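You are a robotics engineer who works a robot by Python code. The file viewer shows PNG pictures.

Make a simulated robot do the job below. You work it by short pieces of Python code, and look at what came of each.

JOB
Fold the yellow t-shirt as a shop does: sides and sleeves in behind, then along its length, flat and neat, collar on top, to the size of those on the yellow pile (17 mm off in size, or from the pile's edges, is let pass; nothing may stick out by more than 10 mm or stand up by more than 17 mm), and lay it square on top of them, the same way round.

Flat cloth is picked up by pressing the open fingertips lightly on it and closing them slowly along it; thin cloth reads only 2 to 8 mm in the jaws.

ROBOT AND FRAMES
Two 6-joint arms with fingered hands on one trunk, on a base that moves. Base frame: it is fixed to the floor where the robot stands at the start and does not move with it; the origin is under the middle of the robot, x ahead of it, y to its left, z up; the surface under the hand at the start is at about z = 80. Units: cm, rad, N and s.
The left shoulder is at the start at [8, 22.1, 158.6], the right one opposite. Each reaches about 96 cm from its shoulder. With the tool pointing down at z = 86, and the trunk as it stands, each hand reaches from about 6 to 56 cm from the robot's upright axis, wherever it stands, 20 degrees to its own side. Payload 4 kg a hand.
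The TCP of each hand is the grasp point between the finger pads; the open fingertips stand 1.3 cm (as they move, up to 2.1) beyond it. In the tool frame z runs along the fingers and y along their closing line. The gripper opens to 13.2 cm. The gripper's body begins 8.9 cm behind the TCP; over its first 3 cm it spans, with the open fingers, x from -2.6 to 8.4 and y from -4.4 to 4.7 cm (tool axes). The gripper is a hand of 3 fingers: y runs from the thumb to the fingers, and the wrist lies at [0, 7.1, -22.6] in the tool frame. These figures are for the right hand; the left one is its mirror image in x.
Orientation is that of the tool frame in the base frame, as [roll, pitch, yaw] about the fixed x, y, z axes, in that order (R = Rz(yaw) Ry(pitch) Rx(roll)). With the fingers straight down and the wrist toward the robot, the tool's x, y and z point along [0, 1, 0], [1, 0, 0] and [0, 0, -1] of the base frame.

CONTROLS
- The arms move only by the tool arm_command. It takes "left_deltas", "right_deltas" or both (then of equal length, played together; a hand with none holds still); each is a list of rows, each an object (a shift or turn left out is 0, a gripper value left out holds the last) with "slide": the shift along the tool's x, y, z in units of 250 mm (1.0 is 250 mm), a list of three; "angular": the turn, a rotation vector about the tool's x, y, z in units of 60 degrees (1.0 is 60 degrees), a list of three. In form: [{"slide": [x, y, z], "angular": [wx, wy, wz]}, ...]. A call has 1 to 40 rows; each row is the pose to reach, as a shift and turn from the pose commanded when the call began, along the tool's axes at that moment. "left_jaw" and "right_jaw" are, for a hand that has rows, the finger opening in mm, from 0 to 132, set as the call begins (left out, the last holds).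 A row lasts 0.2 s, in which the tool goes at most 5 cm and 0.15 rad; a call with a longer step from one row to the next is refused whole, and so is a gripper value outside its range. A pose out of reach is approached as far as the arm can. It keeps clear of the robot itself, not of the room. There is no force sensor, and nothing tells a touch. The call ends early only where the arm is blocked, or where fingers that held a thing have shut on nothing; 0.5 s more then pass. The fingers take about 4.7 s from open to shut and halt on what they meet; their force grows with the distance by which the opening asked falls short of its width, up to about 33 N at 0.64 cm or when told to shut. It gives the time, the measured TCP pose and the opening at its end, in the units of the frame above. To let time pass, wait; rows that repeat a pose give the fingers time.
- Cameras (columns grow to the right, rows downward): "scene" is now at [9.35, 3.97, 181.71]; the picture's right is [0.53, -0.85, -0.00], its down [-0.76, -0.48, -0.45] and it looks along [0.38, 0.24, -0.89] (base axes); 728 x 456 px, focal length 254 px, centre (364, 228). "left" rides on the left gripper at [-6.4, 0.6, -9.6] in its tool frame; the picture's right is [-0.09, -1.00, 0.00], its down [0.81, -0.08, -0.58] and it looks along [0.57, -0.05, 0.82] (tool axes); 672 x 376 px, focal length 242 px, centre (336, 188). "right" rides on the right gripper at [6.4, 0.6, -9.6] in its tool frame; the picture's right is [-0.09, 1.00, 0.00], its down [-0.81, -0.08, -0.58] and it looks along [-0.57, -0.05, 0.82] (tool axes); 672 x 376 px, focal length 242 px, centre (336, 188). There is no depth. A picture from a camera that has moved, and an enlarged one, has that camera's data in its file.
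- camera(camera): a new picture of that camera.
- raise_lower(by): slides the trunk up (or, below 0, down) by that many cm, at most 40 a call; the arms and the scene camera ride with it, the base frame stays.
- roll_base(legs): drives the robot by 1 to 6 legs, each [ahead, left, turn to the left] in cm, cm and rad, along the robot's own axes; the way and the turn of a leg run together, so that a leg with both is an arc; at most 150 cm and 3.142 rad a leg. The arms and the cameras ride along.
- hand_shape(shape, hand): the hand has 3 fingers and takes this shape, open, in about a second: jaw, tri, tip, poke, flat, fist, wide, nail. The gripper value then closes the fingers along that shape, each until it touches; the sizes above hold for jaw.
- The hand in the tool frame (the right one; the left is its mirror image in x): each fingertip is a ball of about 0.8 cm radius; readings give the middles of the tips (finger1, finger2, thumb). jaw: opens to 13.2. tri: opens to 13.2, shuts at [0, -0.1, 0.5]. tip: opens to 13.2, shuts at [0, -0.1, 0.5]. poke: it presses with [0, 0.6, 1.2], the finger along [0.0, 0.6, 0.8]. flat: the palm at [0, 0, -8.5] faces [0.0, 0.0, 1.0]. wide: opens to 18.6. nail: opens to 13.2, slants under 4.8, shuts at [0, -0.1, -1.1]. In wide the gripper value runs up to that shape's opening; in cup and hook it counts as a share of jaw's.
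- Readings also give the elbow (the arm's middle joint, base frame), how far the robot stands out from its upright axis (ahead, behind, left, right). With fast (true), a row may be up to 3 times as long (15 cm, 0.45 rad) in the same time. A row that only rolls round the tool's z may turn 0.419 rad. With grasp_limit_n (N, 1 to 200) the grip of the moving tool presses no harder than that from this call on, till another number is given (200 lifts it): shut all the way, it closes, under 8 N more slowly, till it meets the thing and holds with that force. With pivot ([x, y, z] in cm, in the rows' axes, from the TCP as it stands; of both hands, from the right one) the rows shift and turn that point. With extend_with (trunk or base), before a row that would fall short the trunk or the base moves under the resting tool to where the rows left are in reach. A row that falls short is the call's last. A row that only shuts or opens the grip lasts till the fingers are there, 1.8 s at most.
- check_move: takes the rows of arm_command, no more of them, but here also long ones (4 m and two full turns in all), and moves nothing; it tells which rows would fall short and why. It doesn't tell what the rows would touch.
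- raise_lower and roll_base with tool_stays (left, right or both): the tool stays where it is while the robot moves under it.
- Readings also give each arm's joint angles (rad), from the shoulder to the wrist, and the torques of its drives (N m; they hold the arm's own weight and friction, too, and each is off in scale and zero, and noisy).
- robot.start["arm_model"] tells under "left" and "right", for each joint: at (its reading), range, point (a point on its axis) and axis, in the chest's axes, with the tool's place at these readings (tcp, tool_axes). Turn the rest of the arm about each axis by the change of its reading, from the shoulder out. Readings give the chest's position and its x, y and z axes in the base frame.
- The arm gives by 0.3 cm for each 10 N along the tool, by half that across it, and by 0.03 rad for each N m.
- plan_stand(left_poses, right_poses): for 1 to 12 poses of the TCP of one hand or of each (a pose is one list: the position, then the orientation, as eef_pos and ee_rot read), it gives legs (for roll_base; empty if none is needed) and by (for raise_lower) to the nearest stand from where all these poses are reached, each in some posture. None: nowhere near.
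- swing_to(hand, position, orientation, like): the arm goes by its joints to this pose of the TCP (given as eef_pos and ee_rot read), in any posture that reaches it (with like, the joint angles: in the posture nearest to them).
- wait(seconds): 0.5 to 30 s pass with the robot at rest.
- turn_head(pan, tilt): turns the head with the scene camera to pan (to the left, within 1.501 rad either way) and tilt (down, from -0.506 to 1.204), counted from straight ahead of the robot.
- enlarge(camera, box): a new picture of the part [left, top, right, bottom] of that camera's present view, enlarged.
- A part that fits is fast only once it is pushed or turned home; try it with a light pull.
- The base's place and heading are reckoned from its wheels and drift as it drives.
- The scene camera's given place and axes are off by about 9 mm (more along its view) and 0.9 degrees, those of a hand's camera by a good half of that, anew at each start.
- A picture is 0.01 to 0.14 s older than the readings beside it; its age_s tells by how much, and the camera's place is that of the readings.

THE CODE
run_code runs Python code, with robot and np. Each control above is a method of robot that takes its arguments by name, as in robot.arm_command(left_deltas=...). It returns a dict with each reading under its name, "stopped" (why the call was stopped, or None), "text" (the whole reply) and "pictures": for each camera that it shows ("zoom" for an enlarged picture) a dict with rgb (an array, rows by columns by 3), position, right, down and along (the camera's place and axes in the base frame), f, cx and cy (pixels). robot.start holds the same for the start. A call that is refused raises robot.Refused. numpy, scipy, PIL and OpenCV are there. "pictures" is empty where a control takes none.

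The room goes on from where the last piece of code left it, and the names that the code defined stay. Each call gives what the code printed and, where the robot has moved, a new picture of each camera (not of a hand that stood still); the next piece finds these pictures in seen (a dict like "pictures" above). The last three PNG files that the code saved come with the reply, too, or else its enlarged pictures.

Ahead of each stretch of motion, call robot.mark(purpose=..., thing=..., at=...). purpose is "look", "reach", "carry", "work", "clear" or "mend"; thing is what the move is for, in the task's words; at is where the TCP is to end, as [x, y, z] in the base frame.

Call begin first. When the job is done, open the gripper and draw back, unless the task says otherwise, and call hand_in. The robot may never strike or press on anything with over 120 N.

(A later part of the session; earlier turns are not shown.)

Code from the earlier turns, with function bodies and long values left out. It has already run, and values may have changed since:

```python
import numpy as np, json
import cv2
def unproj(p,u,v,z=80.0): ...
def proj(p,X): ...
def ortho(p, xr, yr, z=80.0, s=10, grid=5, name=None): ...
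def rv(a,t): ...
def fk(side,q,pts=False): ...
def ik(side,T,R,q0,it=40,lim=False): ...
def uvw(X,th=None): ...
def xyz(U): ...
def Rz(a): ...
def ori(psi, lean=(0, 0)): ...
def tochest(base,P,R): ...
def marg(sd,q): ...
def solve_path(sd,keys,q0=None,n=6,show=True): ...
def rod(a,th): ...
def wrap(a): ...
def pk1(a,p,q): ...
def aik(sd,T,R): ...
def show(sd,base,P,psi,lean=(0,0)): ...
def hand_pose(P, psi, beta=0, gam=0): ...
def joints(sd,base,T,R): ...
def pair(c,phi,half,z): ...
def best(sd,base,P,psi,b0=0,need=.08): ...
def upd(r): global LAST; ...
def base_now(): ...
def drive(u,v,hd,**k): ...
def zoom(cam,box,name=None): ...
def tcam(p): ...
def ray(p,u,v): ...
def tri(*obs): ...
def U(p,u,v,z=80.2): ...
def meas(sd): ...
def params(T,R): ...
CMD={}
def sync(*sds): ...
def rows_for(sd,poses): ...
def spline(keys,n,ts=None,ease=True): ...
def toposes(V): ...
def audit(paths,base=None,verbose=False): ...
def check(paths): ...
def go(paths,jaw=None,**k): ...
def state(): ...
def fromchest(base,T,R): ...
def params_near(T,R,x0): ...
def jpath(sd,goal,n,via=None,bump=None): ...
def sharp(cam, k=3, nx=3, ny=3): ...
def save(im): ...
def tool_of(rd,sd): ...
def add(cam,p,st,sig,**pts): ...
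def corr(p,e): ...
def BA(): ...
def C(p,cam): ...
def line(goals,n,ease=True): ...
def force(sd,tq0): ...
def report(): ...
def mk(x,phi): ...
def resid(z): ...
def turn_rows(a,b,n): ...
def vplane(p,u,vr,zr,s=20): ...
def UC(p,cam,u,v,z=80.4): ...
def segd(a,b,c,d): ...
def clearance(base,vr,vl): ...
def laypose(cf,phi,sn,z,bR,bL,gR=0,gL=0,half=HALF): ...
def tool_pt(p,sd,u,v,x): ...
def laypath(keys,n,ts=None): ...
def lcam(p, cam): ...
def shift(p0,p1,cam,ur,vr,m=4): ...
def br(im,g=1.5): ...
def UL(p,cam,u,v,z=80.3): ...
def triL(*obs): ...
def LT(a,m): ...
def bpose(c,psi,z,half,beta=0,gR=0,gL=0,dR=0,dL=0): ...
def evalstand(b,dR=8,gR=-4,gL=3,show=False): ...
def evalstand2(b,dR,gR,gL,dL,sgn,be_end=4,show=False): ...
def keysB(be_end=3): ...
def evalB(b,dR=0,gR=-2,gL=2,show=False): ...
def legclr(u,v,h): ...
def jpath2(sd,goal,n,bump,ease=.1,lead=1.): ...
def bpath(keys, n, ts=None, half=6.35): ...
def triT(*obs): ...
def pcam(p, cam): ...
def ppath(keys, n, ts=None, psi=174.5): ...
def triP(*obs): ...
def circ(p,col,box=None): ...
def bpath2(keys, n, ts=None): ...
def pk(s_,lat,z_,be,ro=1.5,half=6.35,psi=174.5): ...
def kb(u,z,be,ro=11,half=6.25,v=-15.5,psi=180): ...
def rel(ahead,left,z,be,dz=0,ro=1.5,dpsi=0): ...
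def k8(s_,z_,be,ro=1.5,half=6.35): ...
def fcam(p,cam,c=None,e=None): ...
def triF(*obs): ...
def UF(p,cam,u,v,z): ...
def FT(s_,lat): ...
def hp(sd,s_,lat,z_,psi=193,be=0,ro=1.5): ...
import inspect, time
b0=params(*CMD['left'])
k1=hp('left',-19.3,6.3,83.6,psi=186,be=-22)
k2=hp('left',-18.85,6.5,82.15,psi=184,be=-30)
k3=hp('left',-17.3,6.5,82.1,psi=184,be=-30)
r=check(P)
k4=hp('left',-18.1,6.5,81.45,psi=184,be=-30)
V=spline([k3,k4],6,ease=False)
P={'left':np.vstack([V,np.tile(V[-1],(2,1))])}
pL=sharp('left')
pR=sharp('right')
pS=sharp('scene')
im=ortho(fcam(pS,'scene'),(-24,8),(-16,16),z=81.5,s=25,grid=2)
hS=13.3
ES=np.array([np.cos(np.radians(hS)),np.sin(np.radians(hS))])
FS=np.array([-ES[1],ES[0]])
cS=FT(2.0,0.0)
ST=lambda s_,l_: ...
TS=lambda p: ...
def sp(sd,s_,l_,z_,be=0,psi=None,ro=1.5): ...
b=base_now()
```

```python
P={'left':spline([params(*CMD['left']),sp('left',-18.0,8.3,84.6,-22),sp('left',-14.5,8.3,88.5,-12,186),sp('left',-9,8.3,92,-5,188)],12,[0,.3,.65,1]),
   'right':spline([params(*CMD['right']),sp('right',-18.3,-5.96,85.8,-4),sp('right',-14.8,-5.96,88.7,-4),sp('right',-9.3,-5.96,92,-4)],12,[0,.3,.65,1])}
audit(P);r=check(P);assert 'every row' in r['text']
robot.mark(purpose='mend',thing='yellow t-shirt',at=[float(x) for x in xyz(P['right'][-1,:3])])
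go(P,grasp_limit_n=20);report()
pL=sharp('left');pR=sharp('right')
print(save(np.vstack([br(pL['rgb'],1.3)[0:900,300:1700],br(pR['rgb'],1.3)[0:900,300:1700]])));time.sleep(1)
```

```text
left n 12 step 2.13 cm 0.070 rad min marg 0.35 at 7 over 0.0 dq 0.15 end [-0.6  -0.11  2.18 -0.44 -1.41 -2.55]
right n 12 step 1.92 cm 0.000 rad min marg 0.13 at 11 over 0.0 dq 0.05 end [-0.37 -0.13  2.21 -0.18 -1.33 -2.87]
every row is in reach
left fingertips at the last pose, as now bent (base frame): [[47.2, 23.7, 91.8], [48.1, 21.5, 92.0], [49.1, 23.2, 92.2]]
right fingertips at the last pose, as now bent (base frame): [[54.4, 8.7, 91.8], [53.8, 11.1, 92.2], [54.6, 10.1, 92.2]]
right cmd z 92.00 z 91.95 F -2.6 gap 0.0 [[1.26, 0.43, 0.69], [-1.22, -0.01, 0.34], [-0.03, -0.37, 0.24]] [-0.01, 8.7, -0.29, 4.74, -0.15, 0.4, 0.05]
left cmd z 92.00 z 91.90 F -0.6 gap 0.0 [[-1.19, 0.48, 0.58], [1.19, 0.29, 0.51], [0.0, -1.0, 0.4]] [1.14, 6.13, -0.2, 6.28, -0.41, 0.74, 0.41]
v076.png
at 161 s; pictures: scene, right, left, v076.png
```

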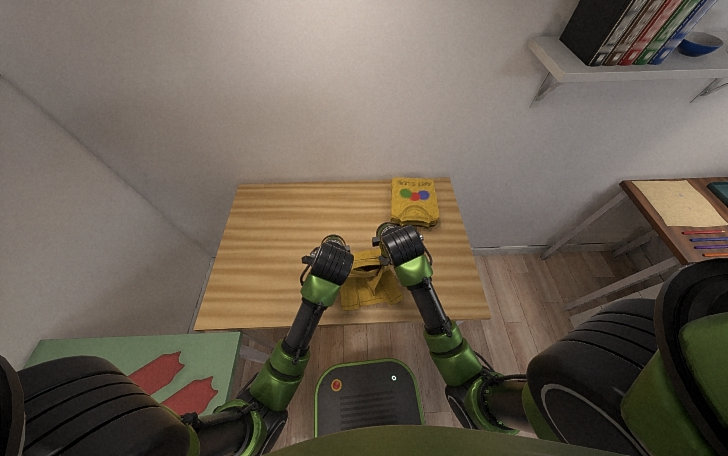

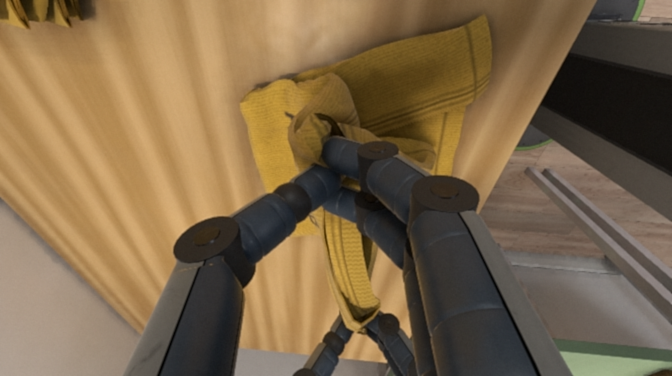

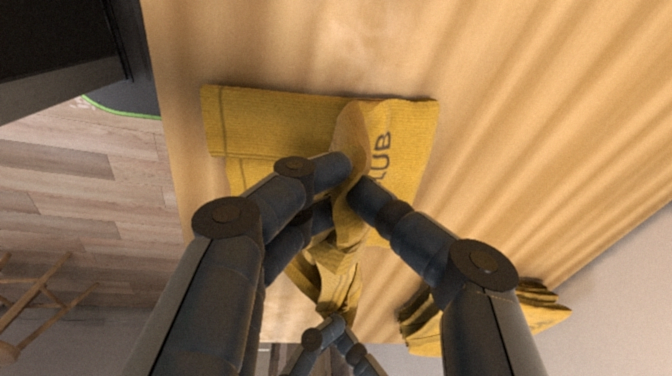

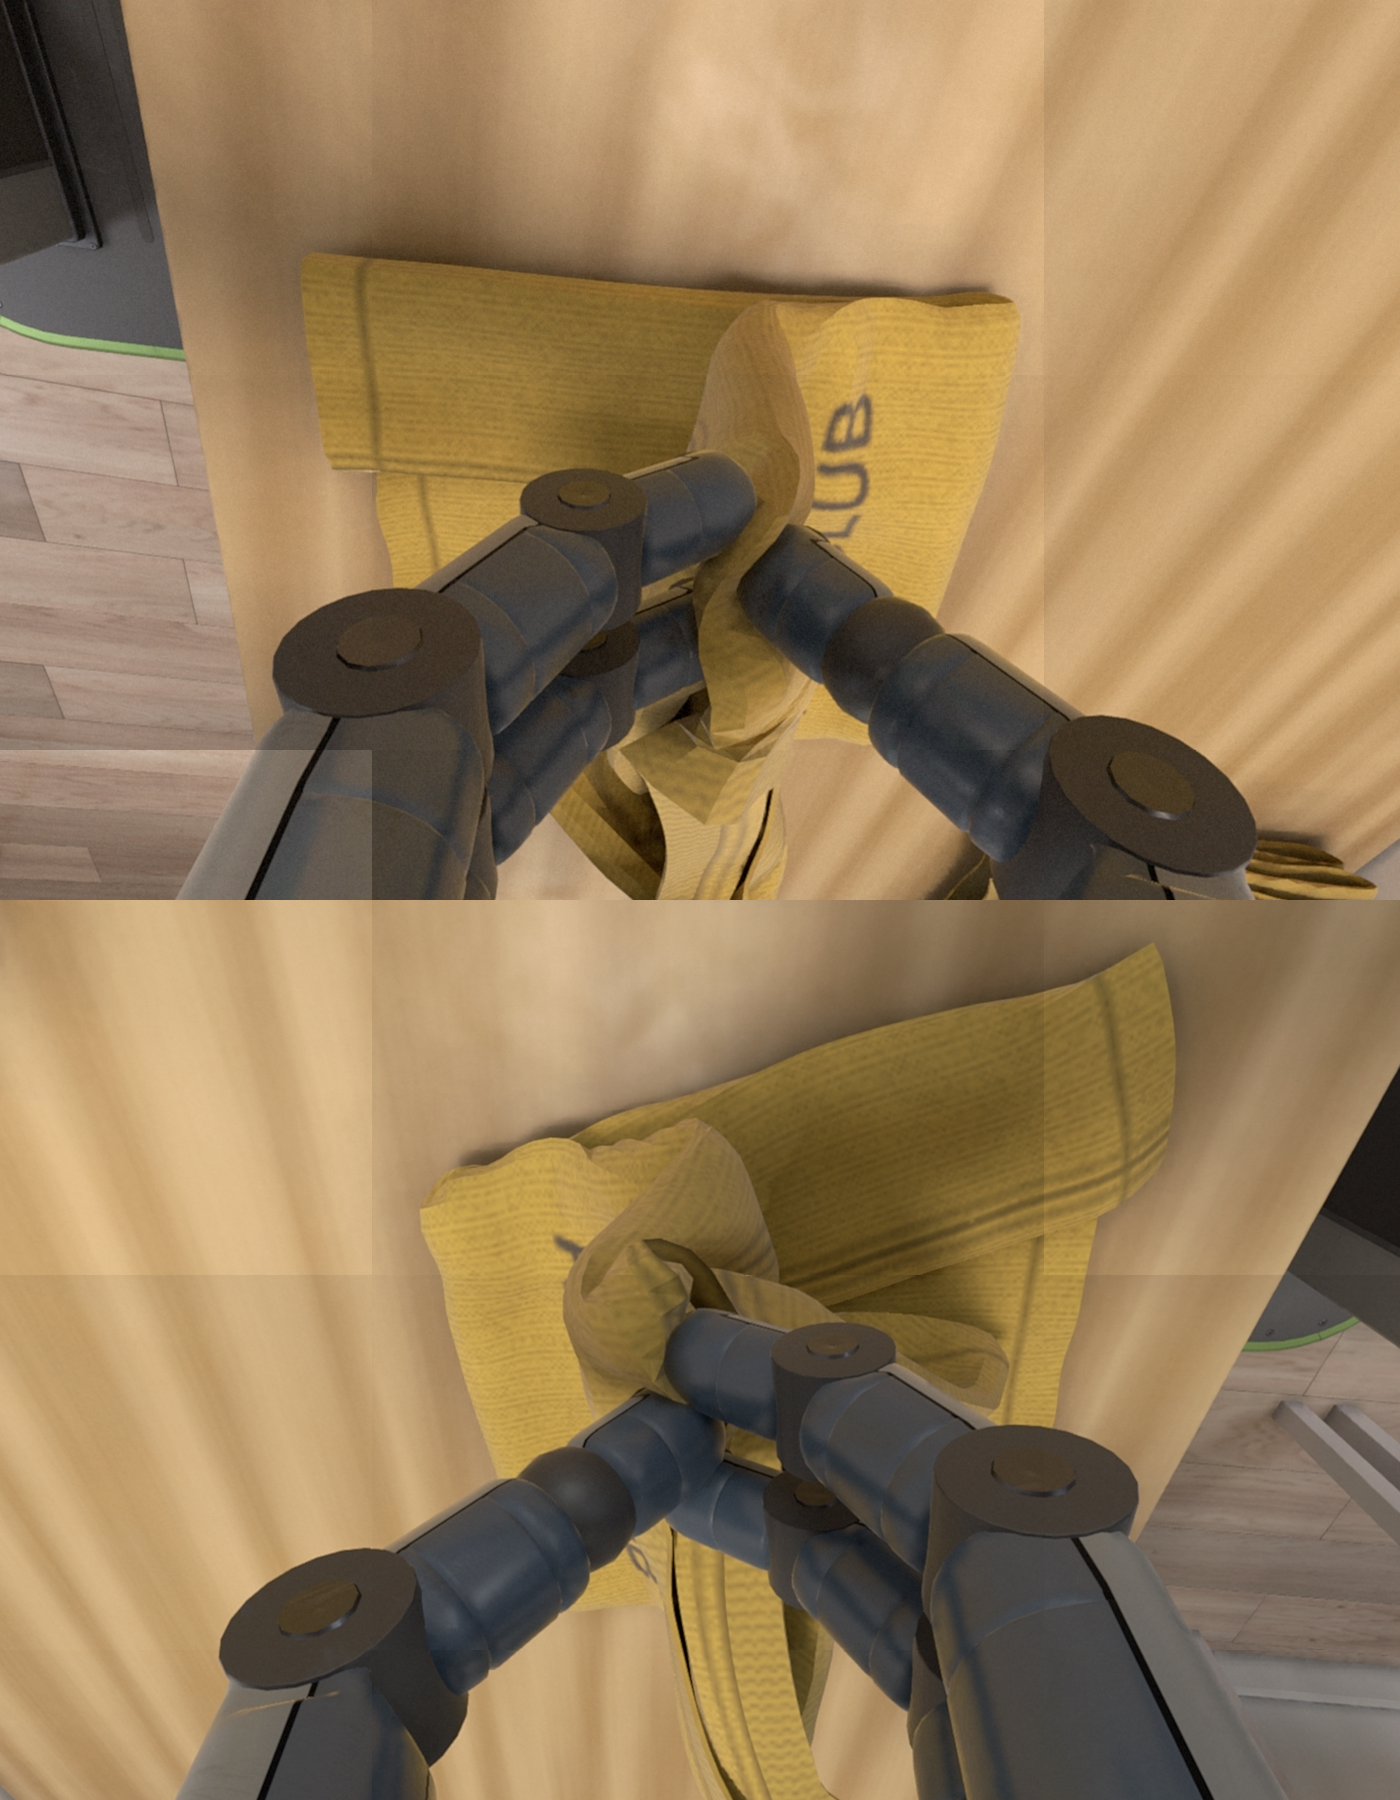

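```python
ks=[(0,96.8,-2),(9,95.3,2),(16,89.3,5),(19.0,84.2,5),(20.0,82.4,5)];ts=[0,.25,.5,.72,.9,1]
P={'left':spline([params(*CMD['left'])]+[sp('left',s_,8.3,z_,be,190) for s_,z_,be in ks],22,ts),
   'right':spline([params(*CMD['right'])]+[sp('right',s_+.2,-5.96,z_,be,190) for s_,z_,be in ks],22,ts)}
audit(P);r=check(P);assert 'every row' in r['text']
robot.mark(purpose='mend',thing='yellow t-shirt',at=[float(x) for x in xyz(P['right'][-1,:3])])
go(P);report()
pL=sharp('left');pR=sharp('right');pS=sharp('scene')
print(save(np.vstack([br(pL['rgb'],1.3)[0:1128,0:1400],br(pR['rgb'],1.3)[0:1128,616:2016]])))
print(save(ortho(fcam(pS,'scene',cS,ES),(-24,28),(-16,16),z=81,s=20,grid=2)));time.sleep(1)
```

```text
left n 22 step 3.22 cm 0.022 rad min marg 0.22 at 12 over 0.0 dq 0.15 end [-0.22  0.66  0.84 -0.2  -0.93 -2.74]
right n 22 step 3.22 cm 0.022 rad min marg 0.03 at 10 over 0.0 dq 0.17 end [-0.26  0.85  0.5  -0.1  -0.75 -2.93]
every row is in reach
left fingertips at the last pose, as now bent (base frame): [[72.8, 37.0, 82.4], [74.0, 34.9, 82.5], [74.7, 36.5, 82.5]]
right fingertips at the last pose, as now bent (base frame): [[80.6, 22.4, 82.3], [80.0, 24.7, 82.7], [80.9, 23.8, 82.6]]
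right cmd z 82.40 z 82.42 F -16.0 gap 0.0 [[1.26, 0.43, 0.69], [-1.22, -0.01, 0.34], [-0.03, -0.37, 0.24]] [-0.14, 29.71, -0.03, 4.39, -0.02, 0.32, 0.01]
left cmd z 82.40 z 82.38 F -9.4 gap 0.0 [[-1.19, 0.48, 0.58], [1.19, 0.29, 0.51], [0.0, -1.0, 0.4]] [0.63, 19.64, -0.15, 6.62, -0.27, 0.76, 0.42]
v077.png
v078.png
at 166 s; pictures: scene, right, left, v078.png
```

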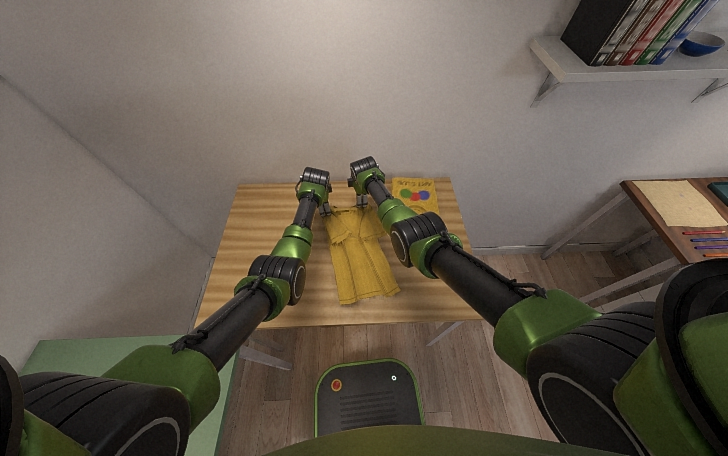

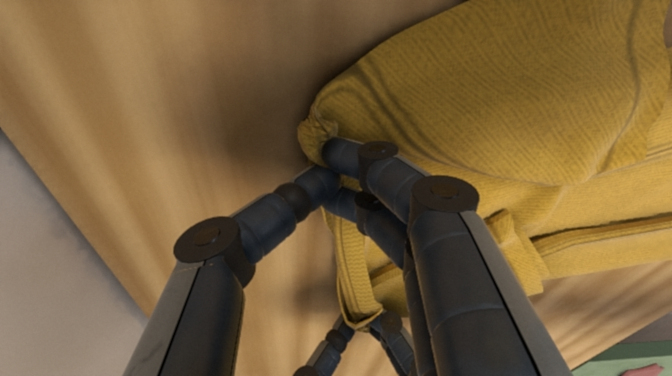

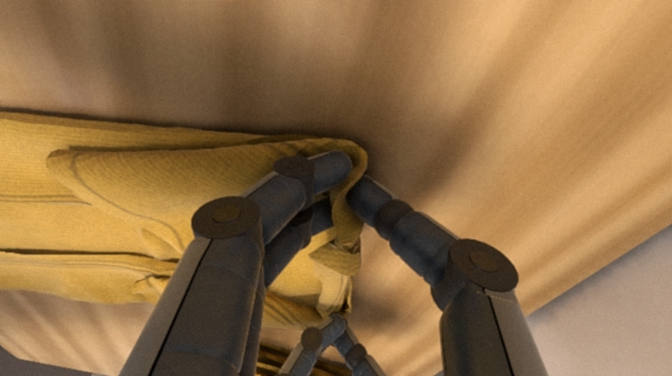

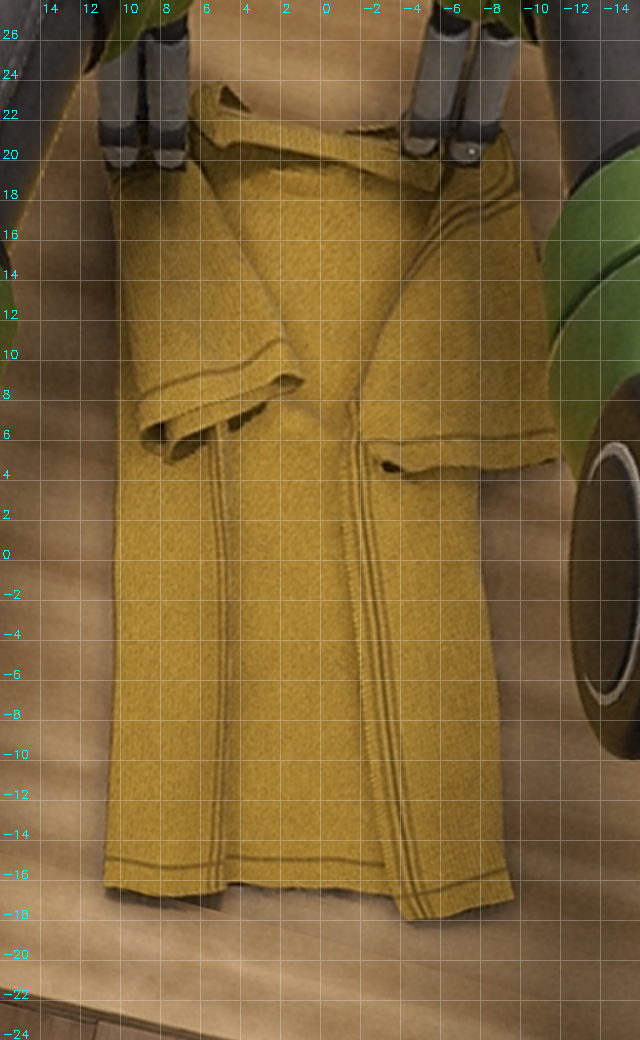

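View /workdir/runs/start0/v077.png

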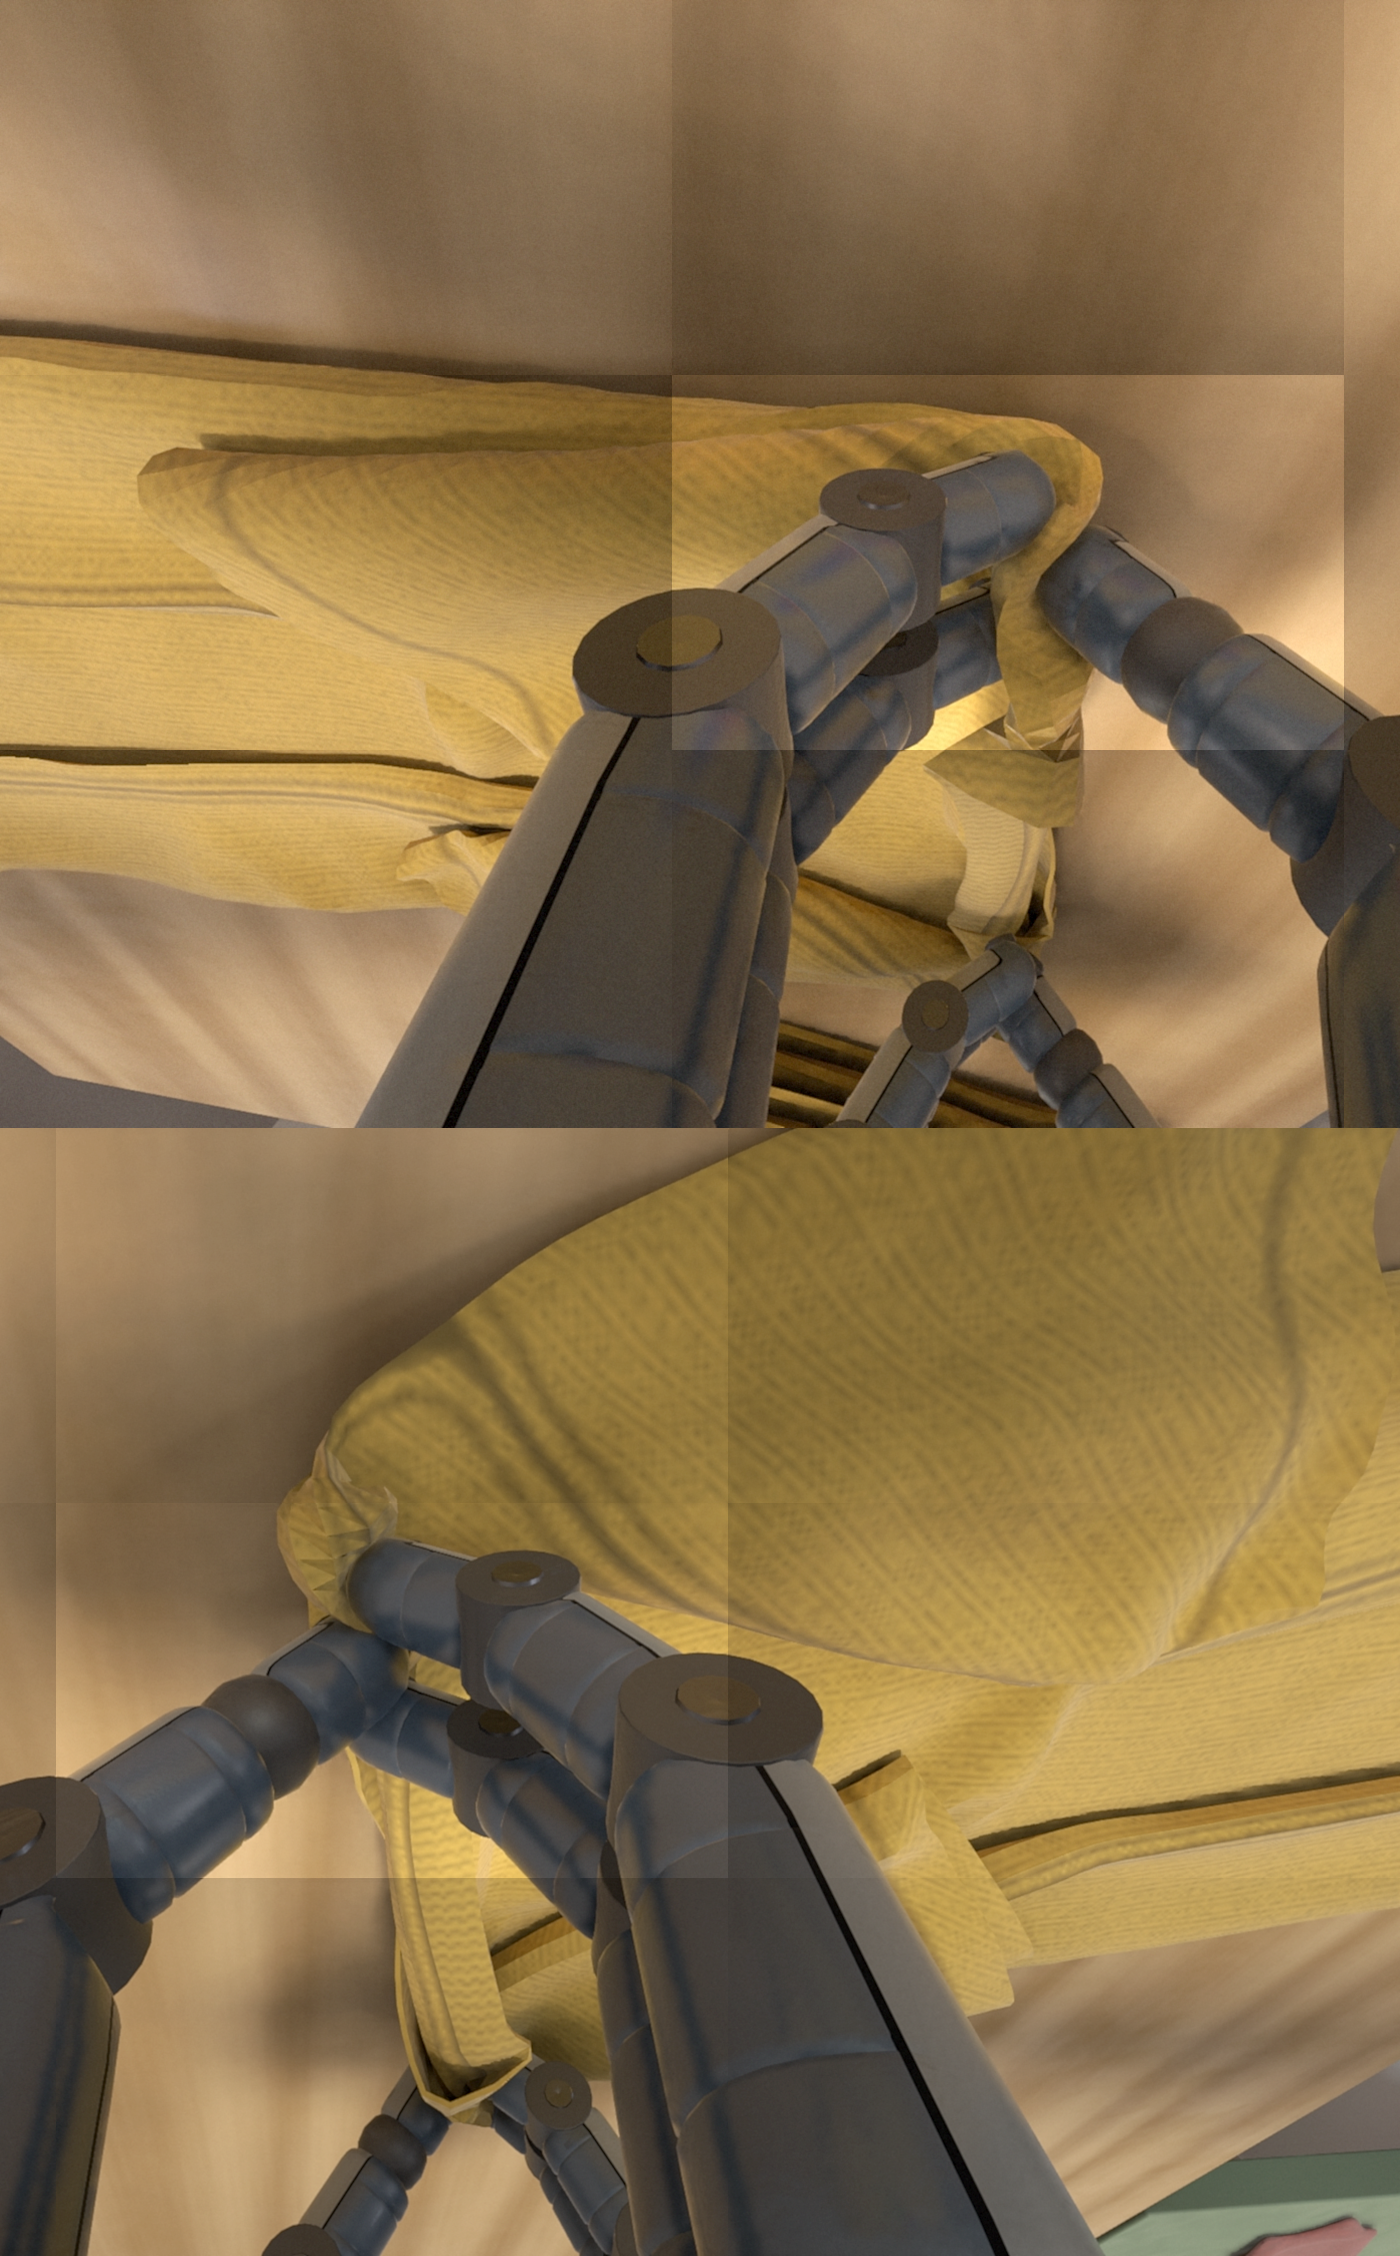

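```python
z=zoom('scene',[300,190,420,315]);print(z['rgb'].shape);print(save(br(cv2.resize(z['rgb'],None,fx=2,fy=2,interpolation=cv2.INTER_CUBIC),1.4)));time.sleep(1)
```

```text
(456, 728, 3)
v079.png
at 166 s; pictures: v079.png
```

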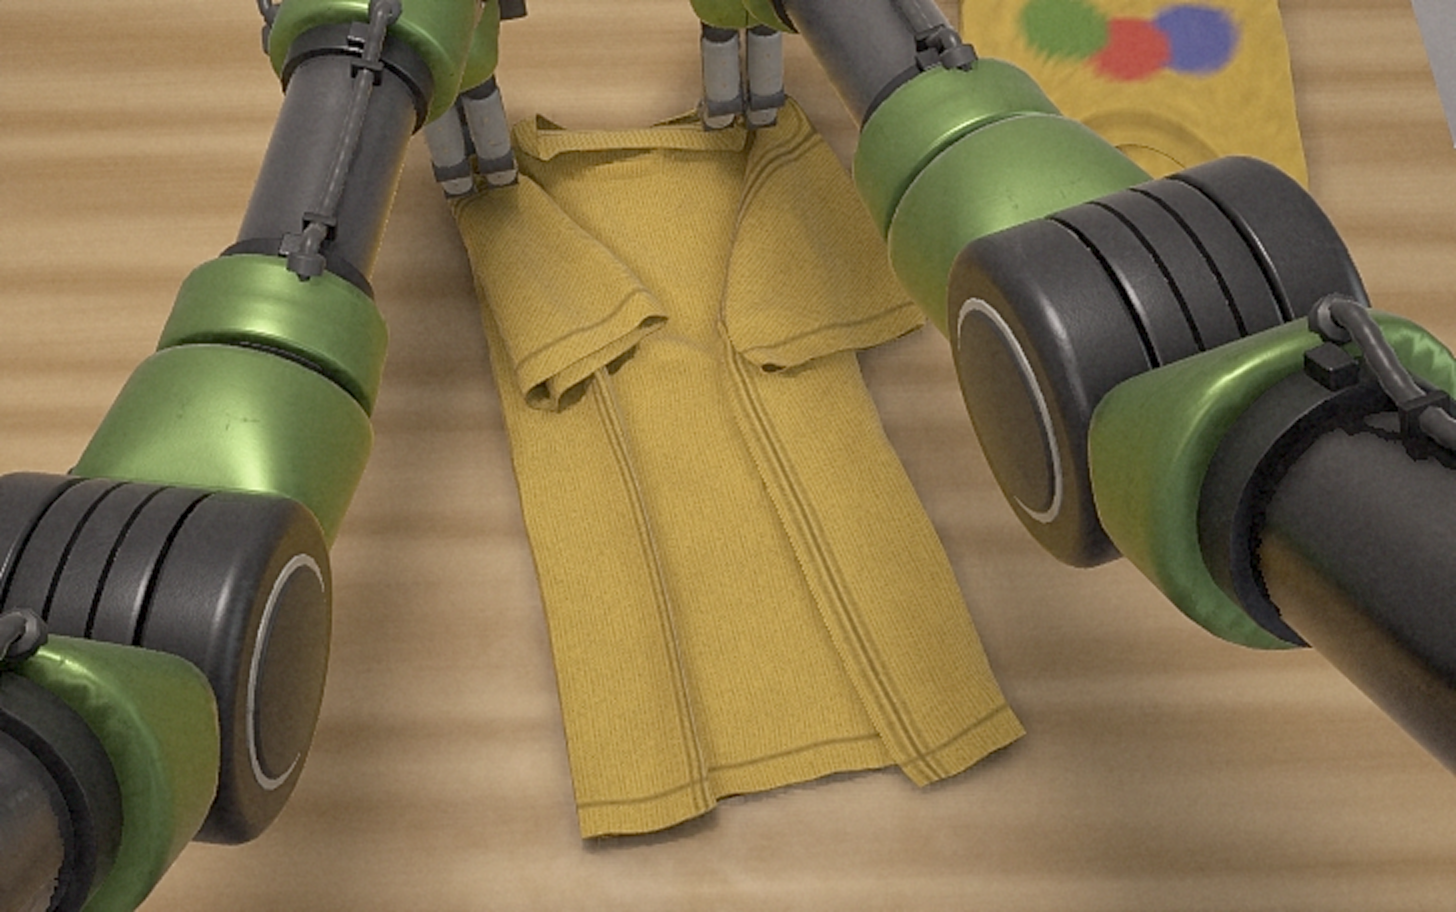

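```python
ks=[(20.3,82.1,4),(21.5,81.95,0),(23.2,82.0,-7),(24.2,83.0,-11),(23.0,86.5,-10),(20,90.5,-6)];ts=[0,.12,.32,.52,.66,.83,1]
P={'left':spline([params(*CMD['left'])]+[sp('left',s_,8.3,z_,be,190) for s_,z_,be in ks],16,ts,ease=False),
   'right':spline([params(*CMD['right'])]+[sp('right',s_+.2,-5.96,z_,be,190) for s_,z_,be in ks],16,ts,ease=False)}
audit(P);r=check(P);assert 'every row' in r['text']
robot.mark(purpose='mend',thing='yellow t-shirt',at=[float(x) for x in xyz(P['right'][-1,:3])])
go(P,jaw=30);state()
pL=sharp('left');pR=sharp('right');pS=sharp('scene')
print(save(np.vstack([br(pL['rgb'],1.3)[0:1128,0:1400],br(pR['rgb'],1.3)[0:1128,616:2016]])))
print(save(ortho(fcam(pS,'scene',cS,ES),(-24,28),(-16,16),z=81,s=20,grid=2)));time.sleep(1)
```

```text
left n 16 step 2.03 cm 0.041 rad min marg 0.25 at 15 over 0.0 dq 0.09 end [-0.24  0.51  1.3  -0.26 -1.05 -2.75]
right n 16 step 2.03 cm 0.041 rad min marg 0.06 at 15 over 0.0 dq 0.10 end [-0.27  0.61  1.14 -0.12 -0.95 -2.94]
every row is in reach
left fingertips at the last pose, as now bent (base frame): [[72.8, 37.0, 90.4], [73.9, 34.9, 90.5], [74.6, 36.5, 90.7]]
right fingertips at the last pose, as now bent (base frame): [[80.6, 22.4, 90.4], [80.0, 24.7, 90.8], [80.8, 23.8, 90.8]]
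left pinch [  80.35   17.08   90.5  -169.92   -6.1     1.67] cmd [  80.33   16.96   90.5  -170.     -6.      1.5 ] gap 3.12 
    tips [[-1.14, 2.28, 0.56], [1.11, 2.31, 0.49], [-0.04, -2.52, 0.43]] tq [0.38, 18.02, -0.3, 6.93, -0.27, 0.96, 0.47] q [-0.241, 0.504, 0.0, 1.323, -0.26, -1.058, -2.751]
right pinch [  83.86    3.32   90.49 -169.98   -5.88   -1.67] cmd [  83.81    3.13   90.5  -170.     -6.     -1.5 ] gap 3.07 
    tips [[1.15, 2.21, 0.44], [-1.19, 2.27, 0.53], [-0.01, -2.45, 0.43]] tq [0.25, 27.25, -0.29, 4.86, 0.03, 0.46, 0.04] q [-0.269, 0.604, 0.0, 1.157, -0.117, -0.963, -2.941]
base [  9.33   2.45   4.13 138.91] t 170.9
v080.png
v081.png
at 171 s; pictures: scene, right, left, v081.png
```

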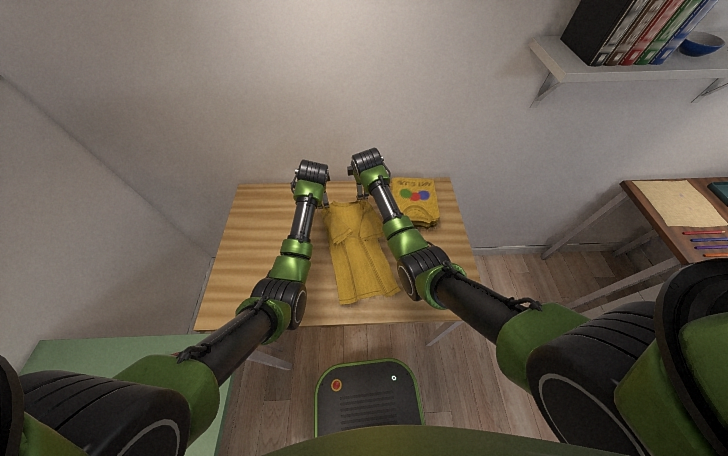

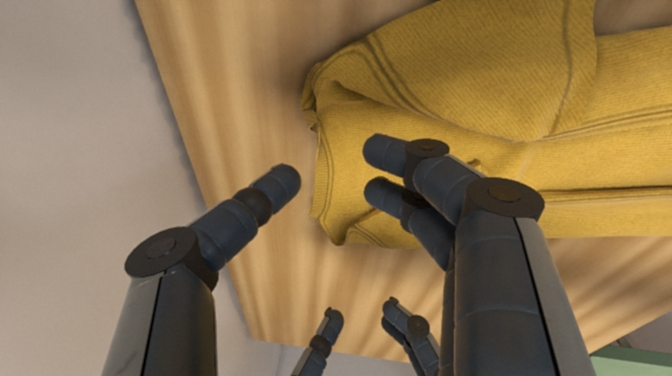

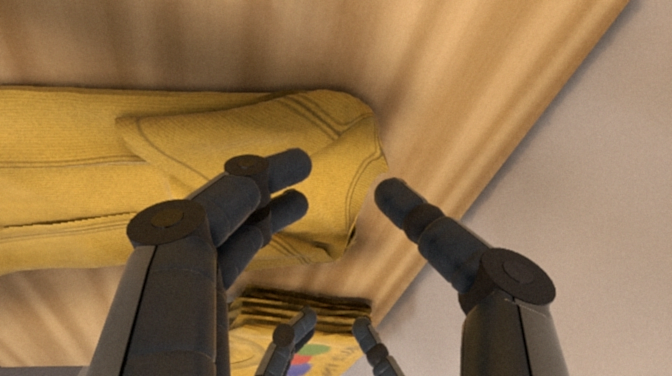

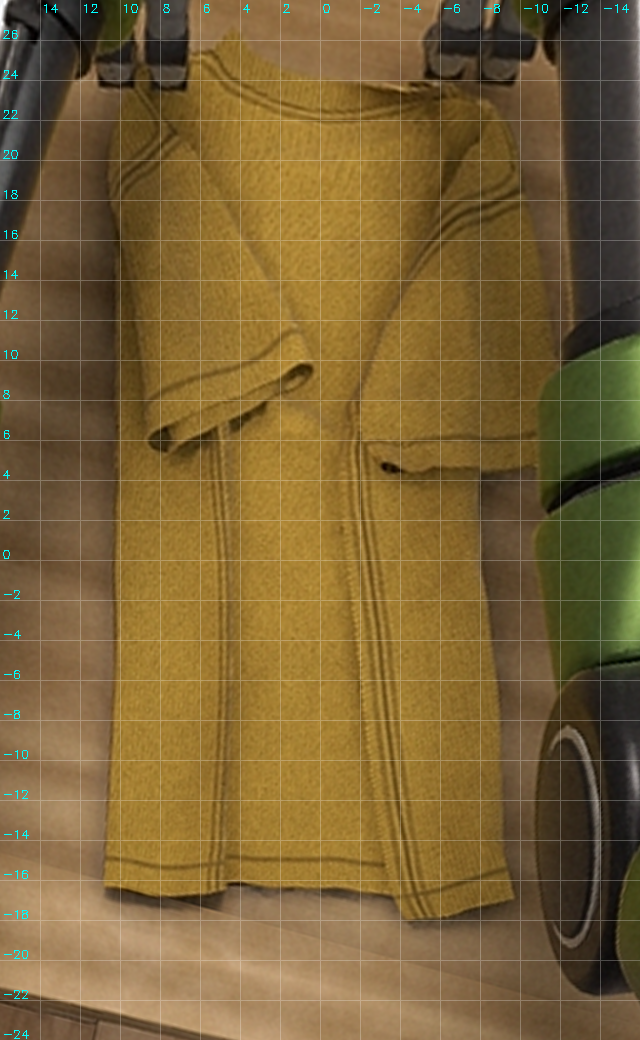

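```python
z=zoom('scene',[315,195,395,265]);print(save(br(cv2.resize(z['rgb'],None,fx=2,fy=2,interpolation=cv2.INTER_CUBIC),1.4)))
print(save(br(pR['rgb'],1.3)),save(br(pL['rgb'],1.3)));time.sleep(1.5)
```

```text
v082.png
v083.png v084.png
at 171 s; pictures: v082.png
```

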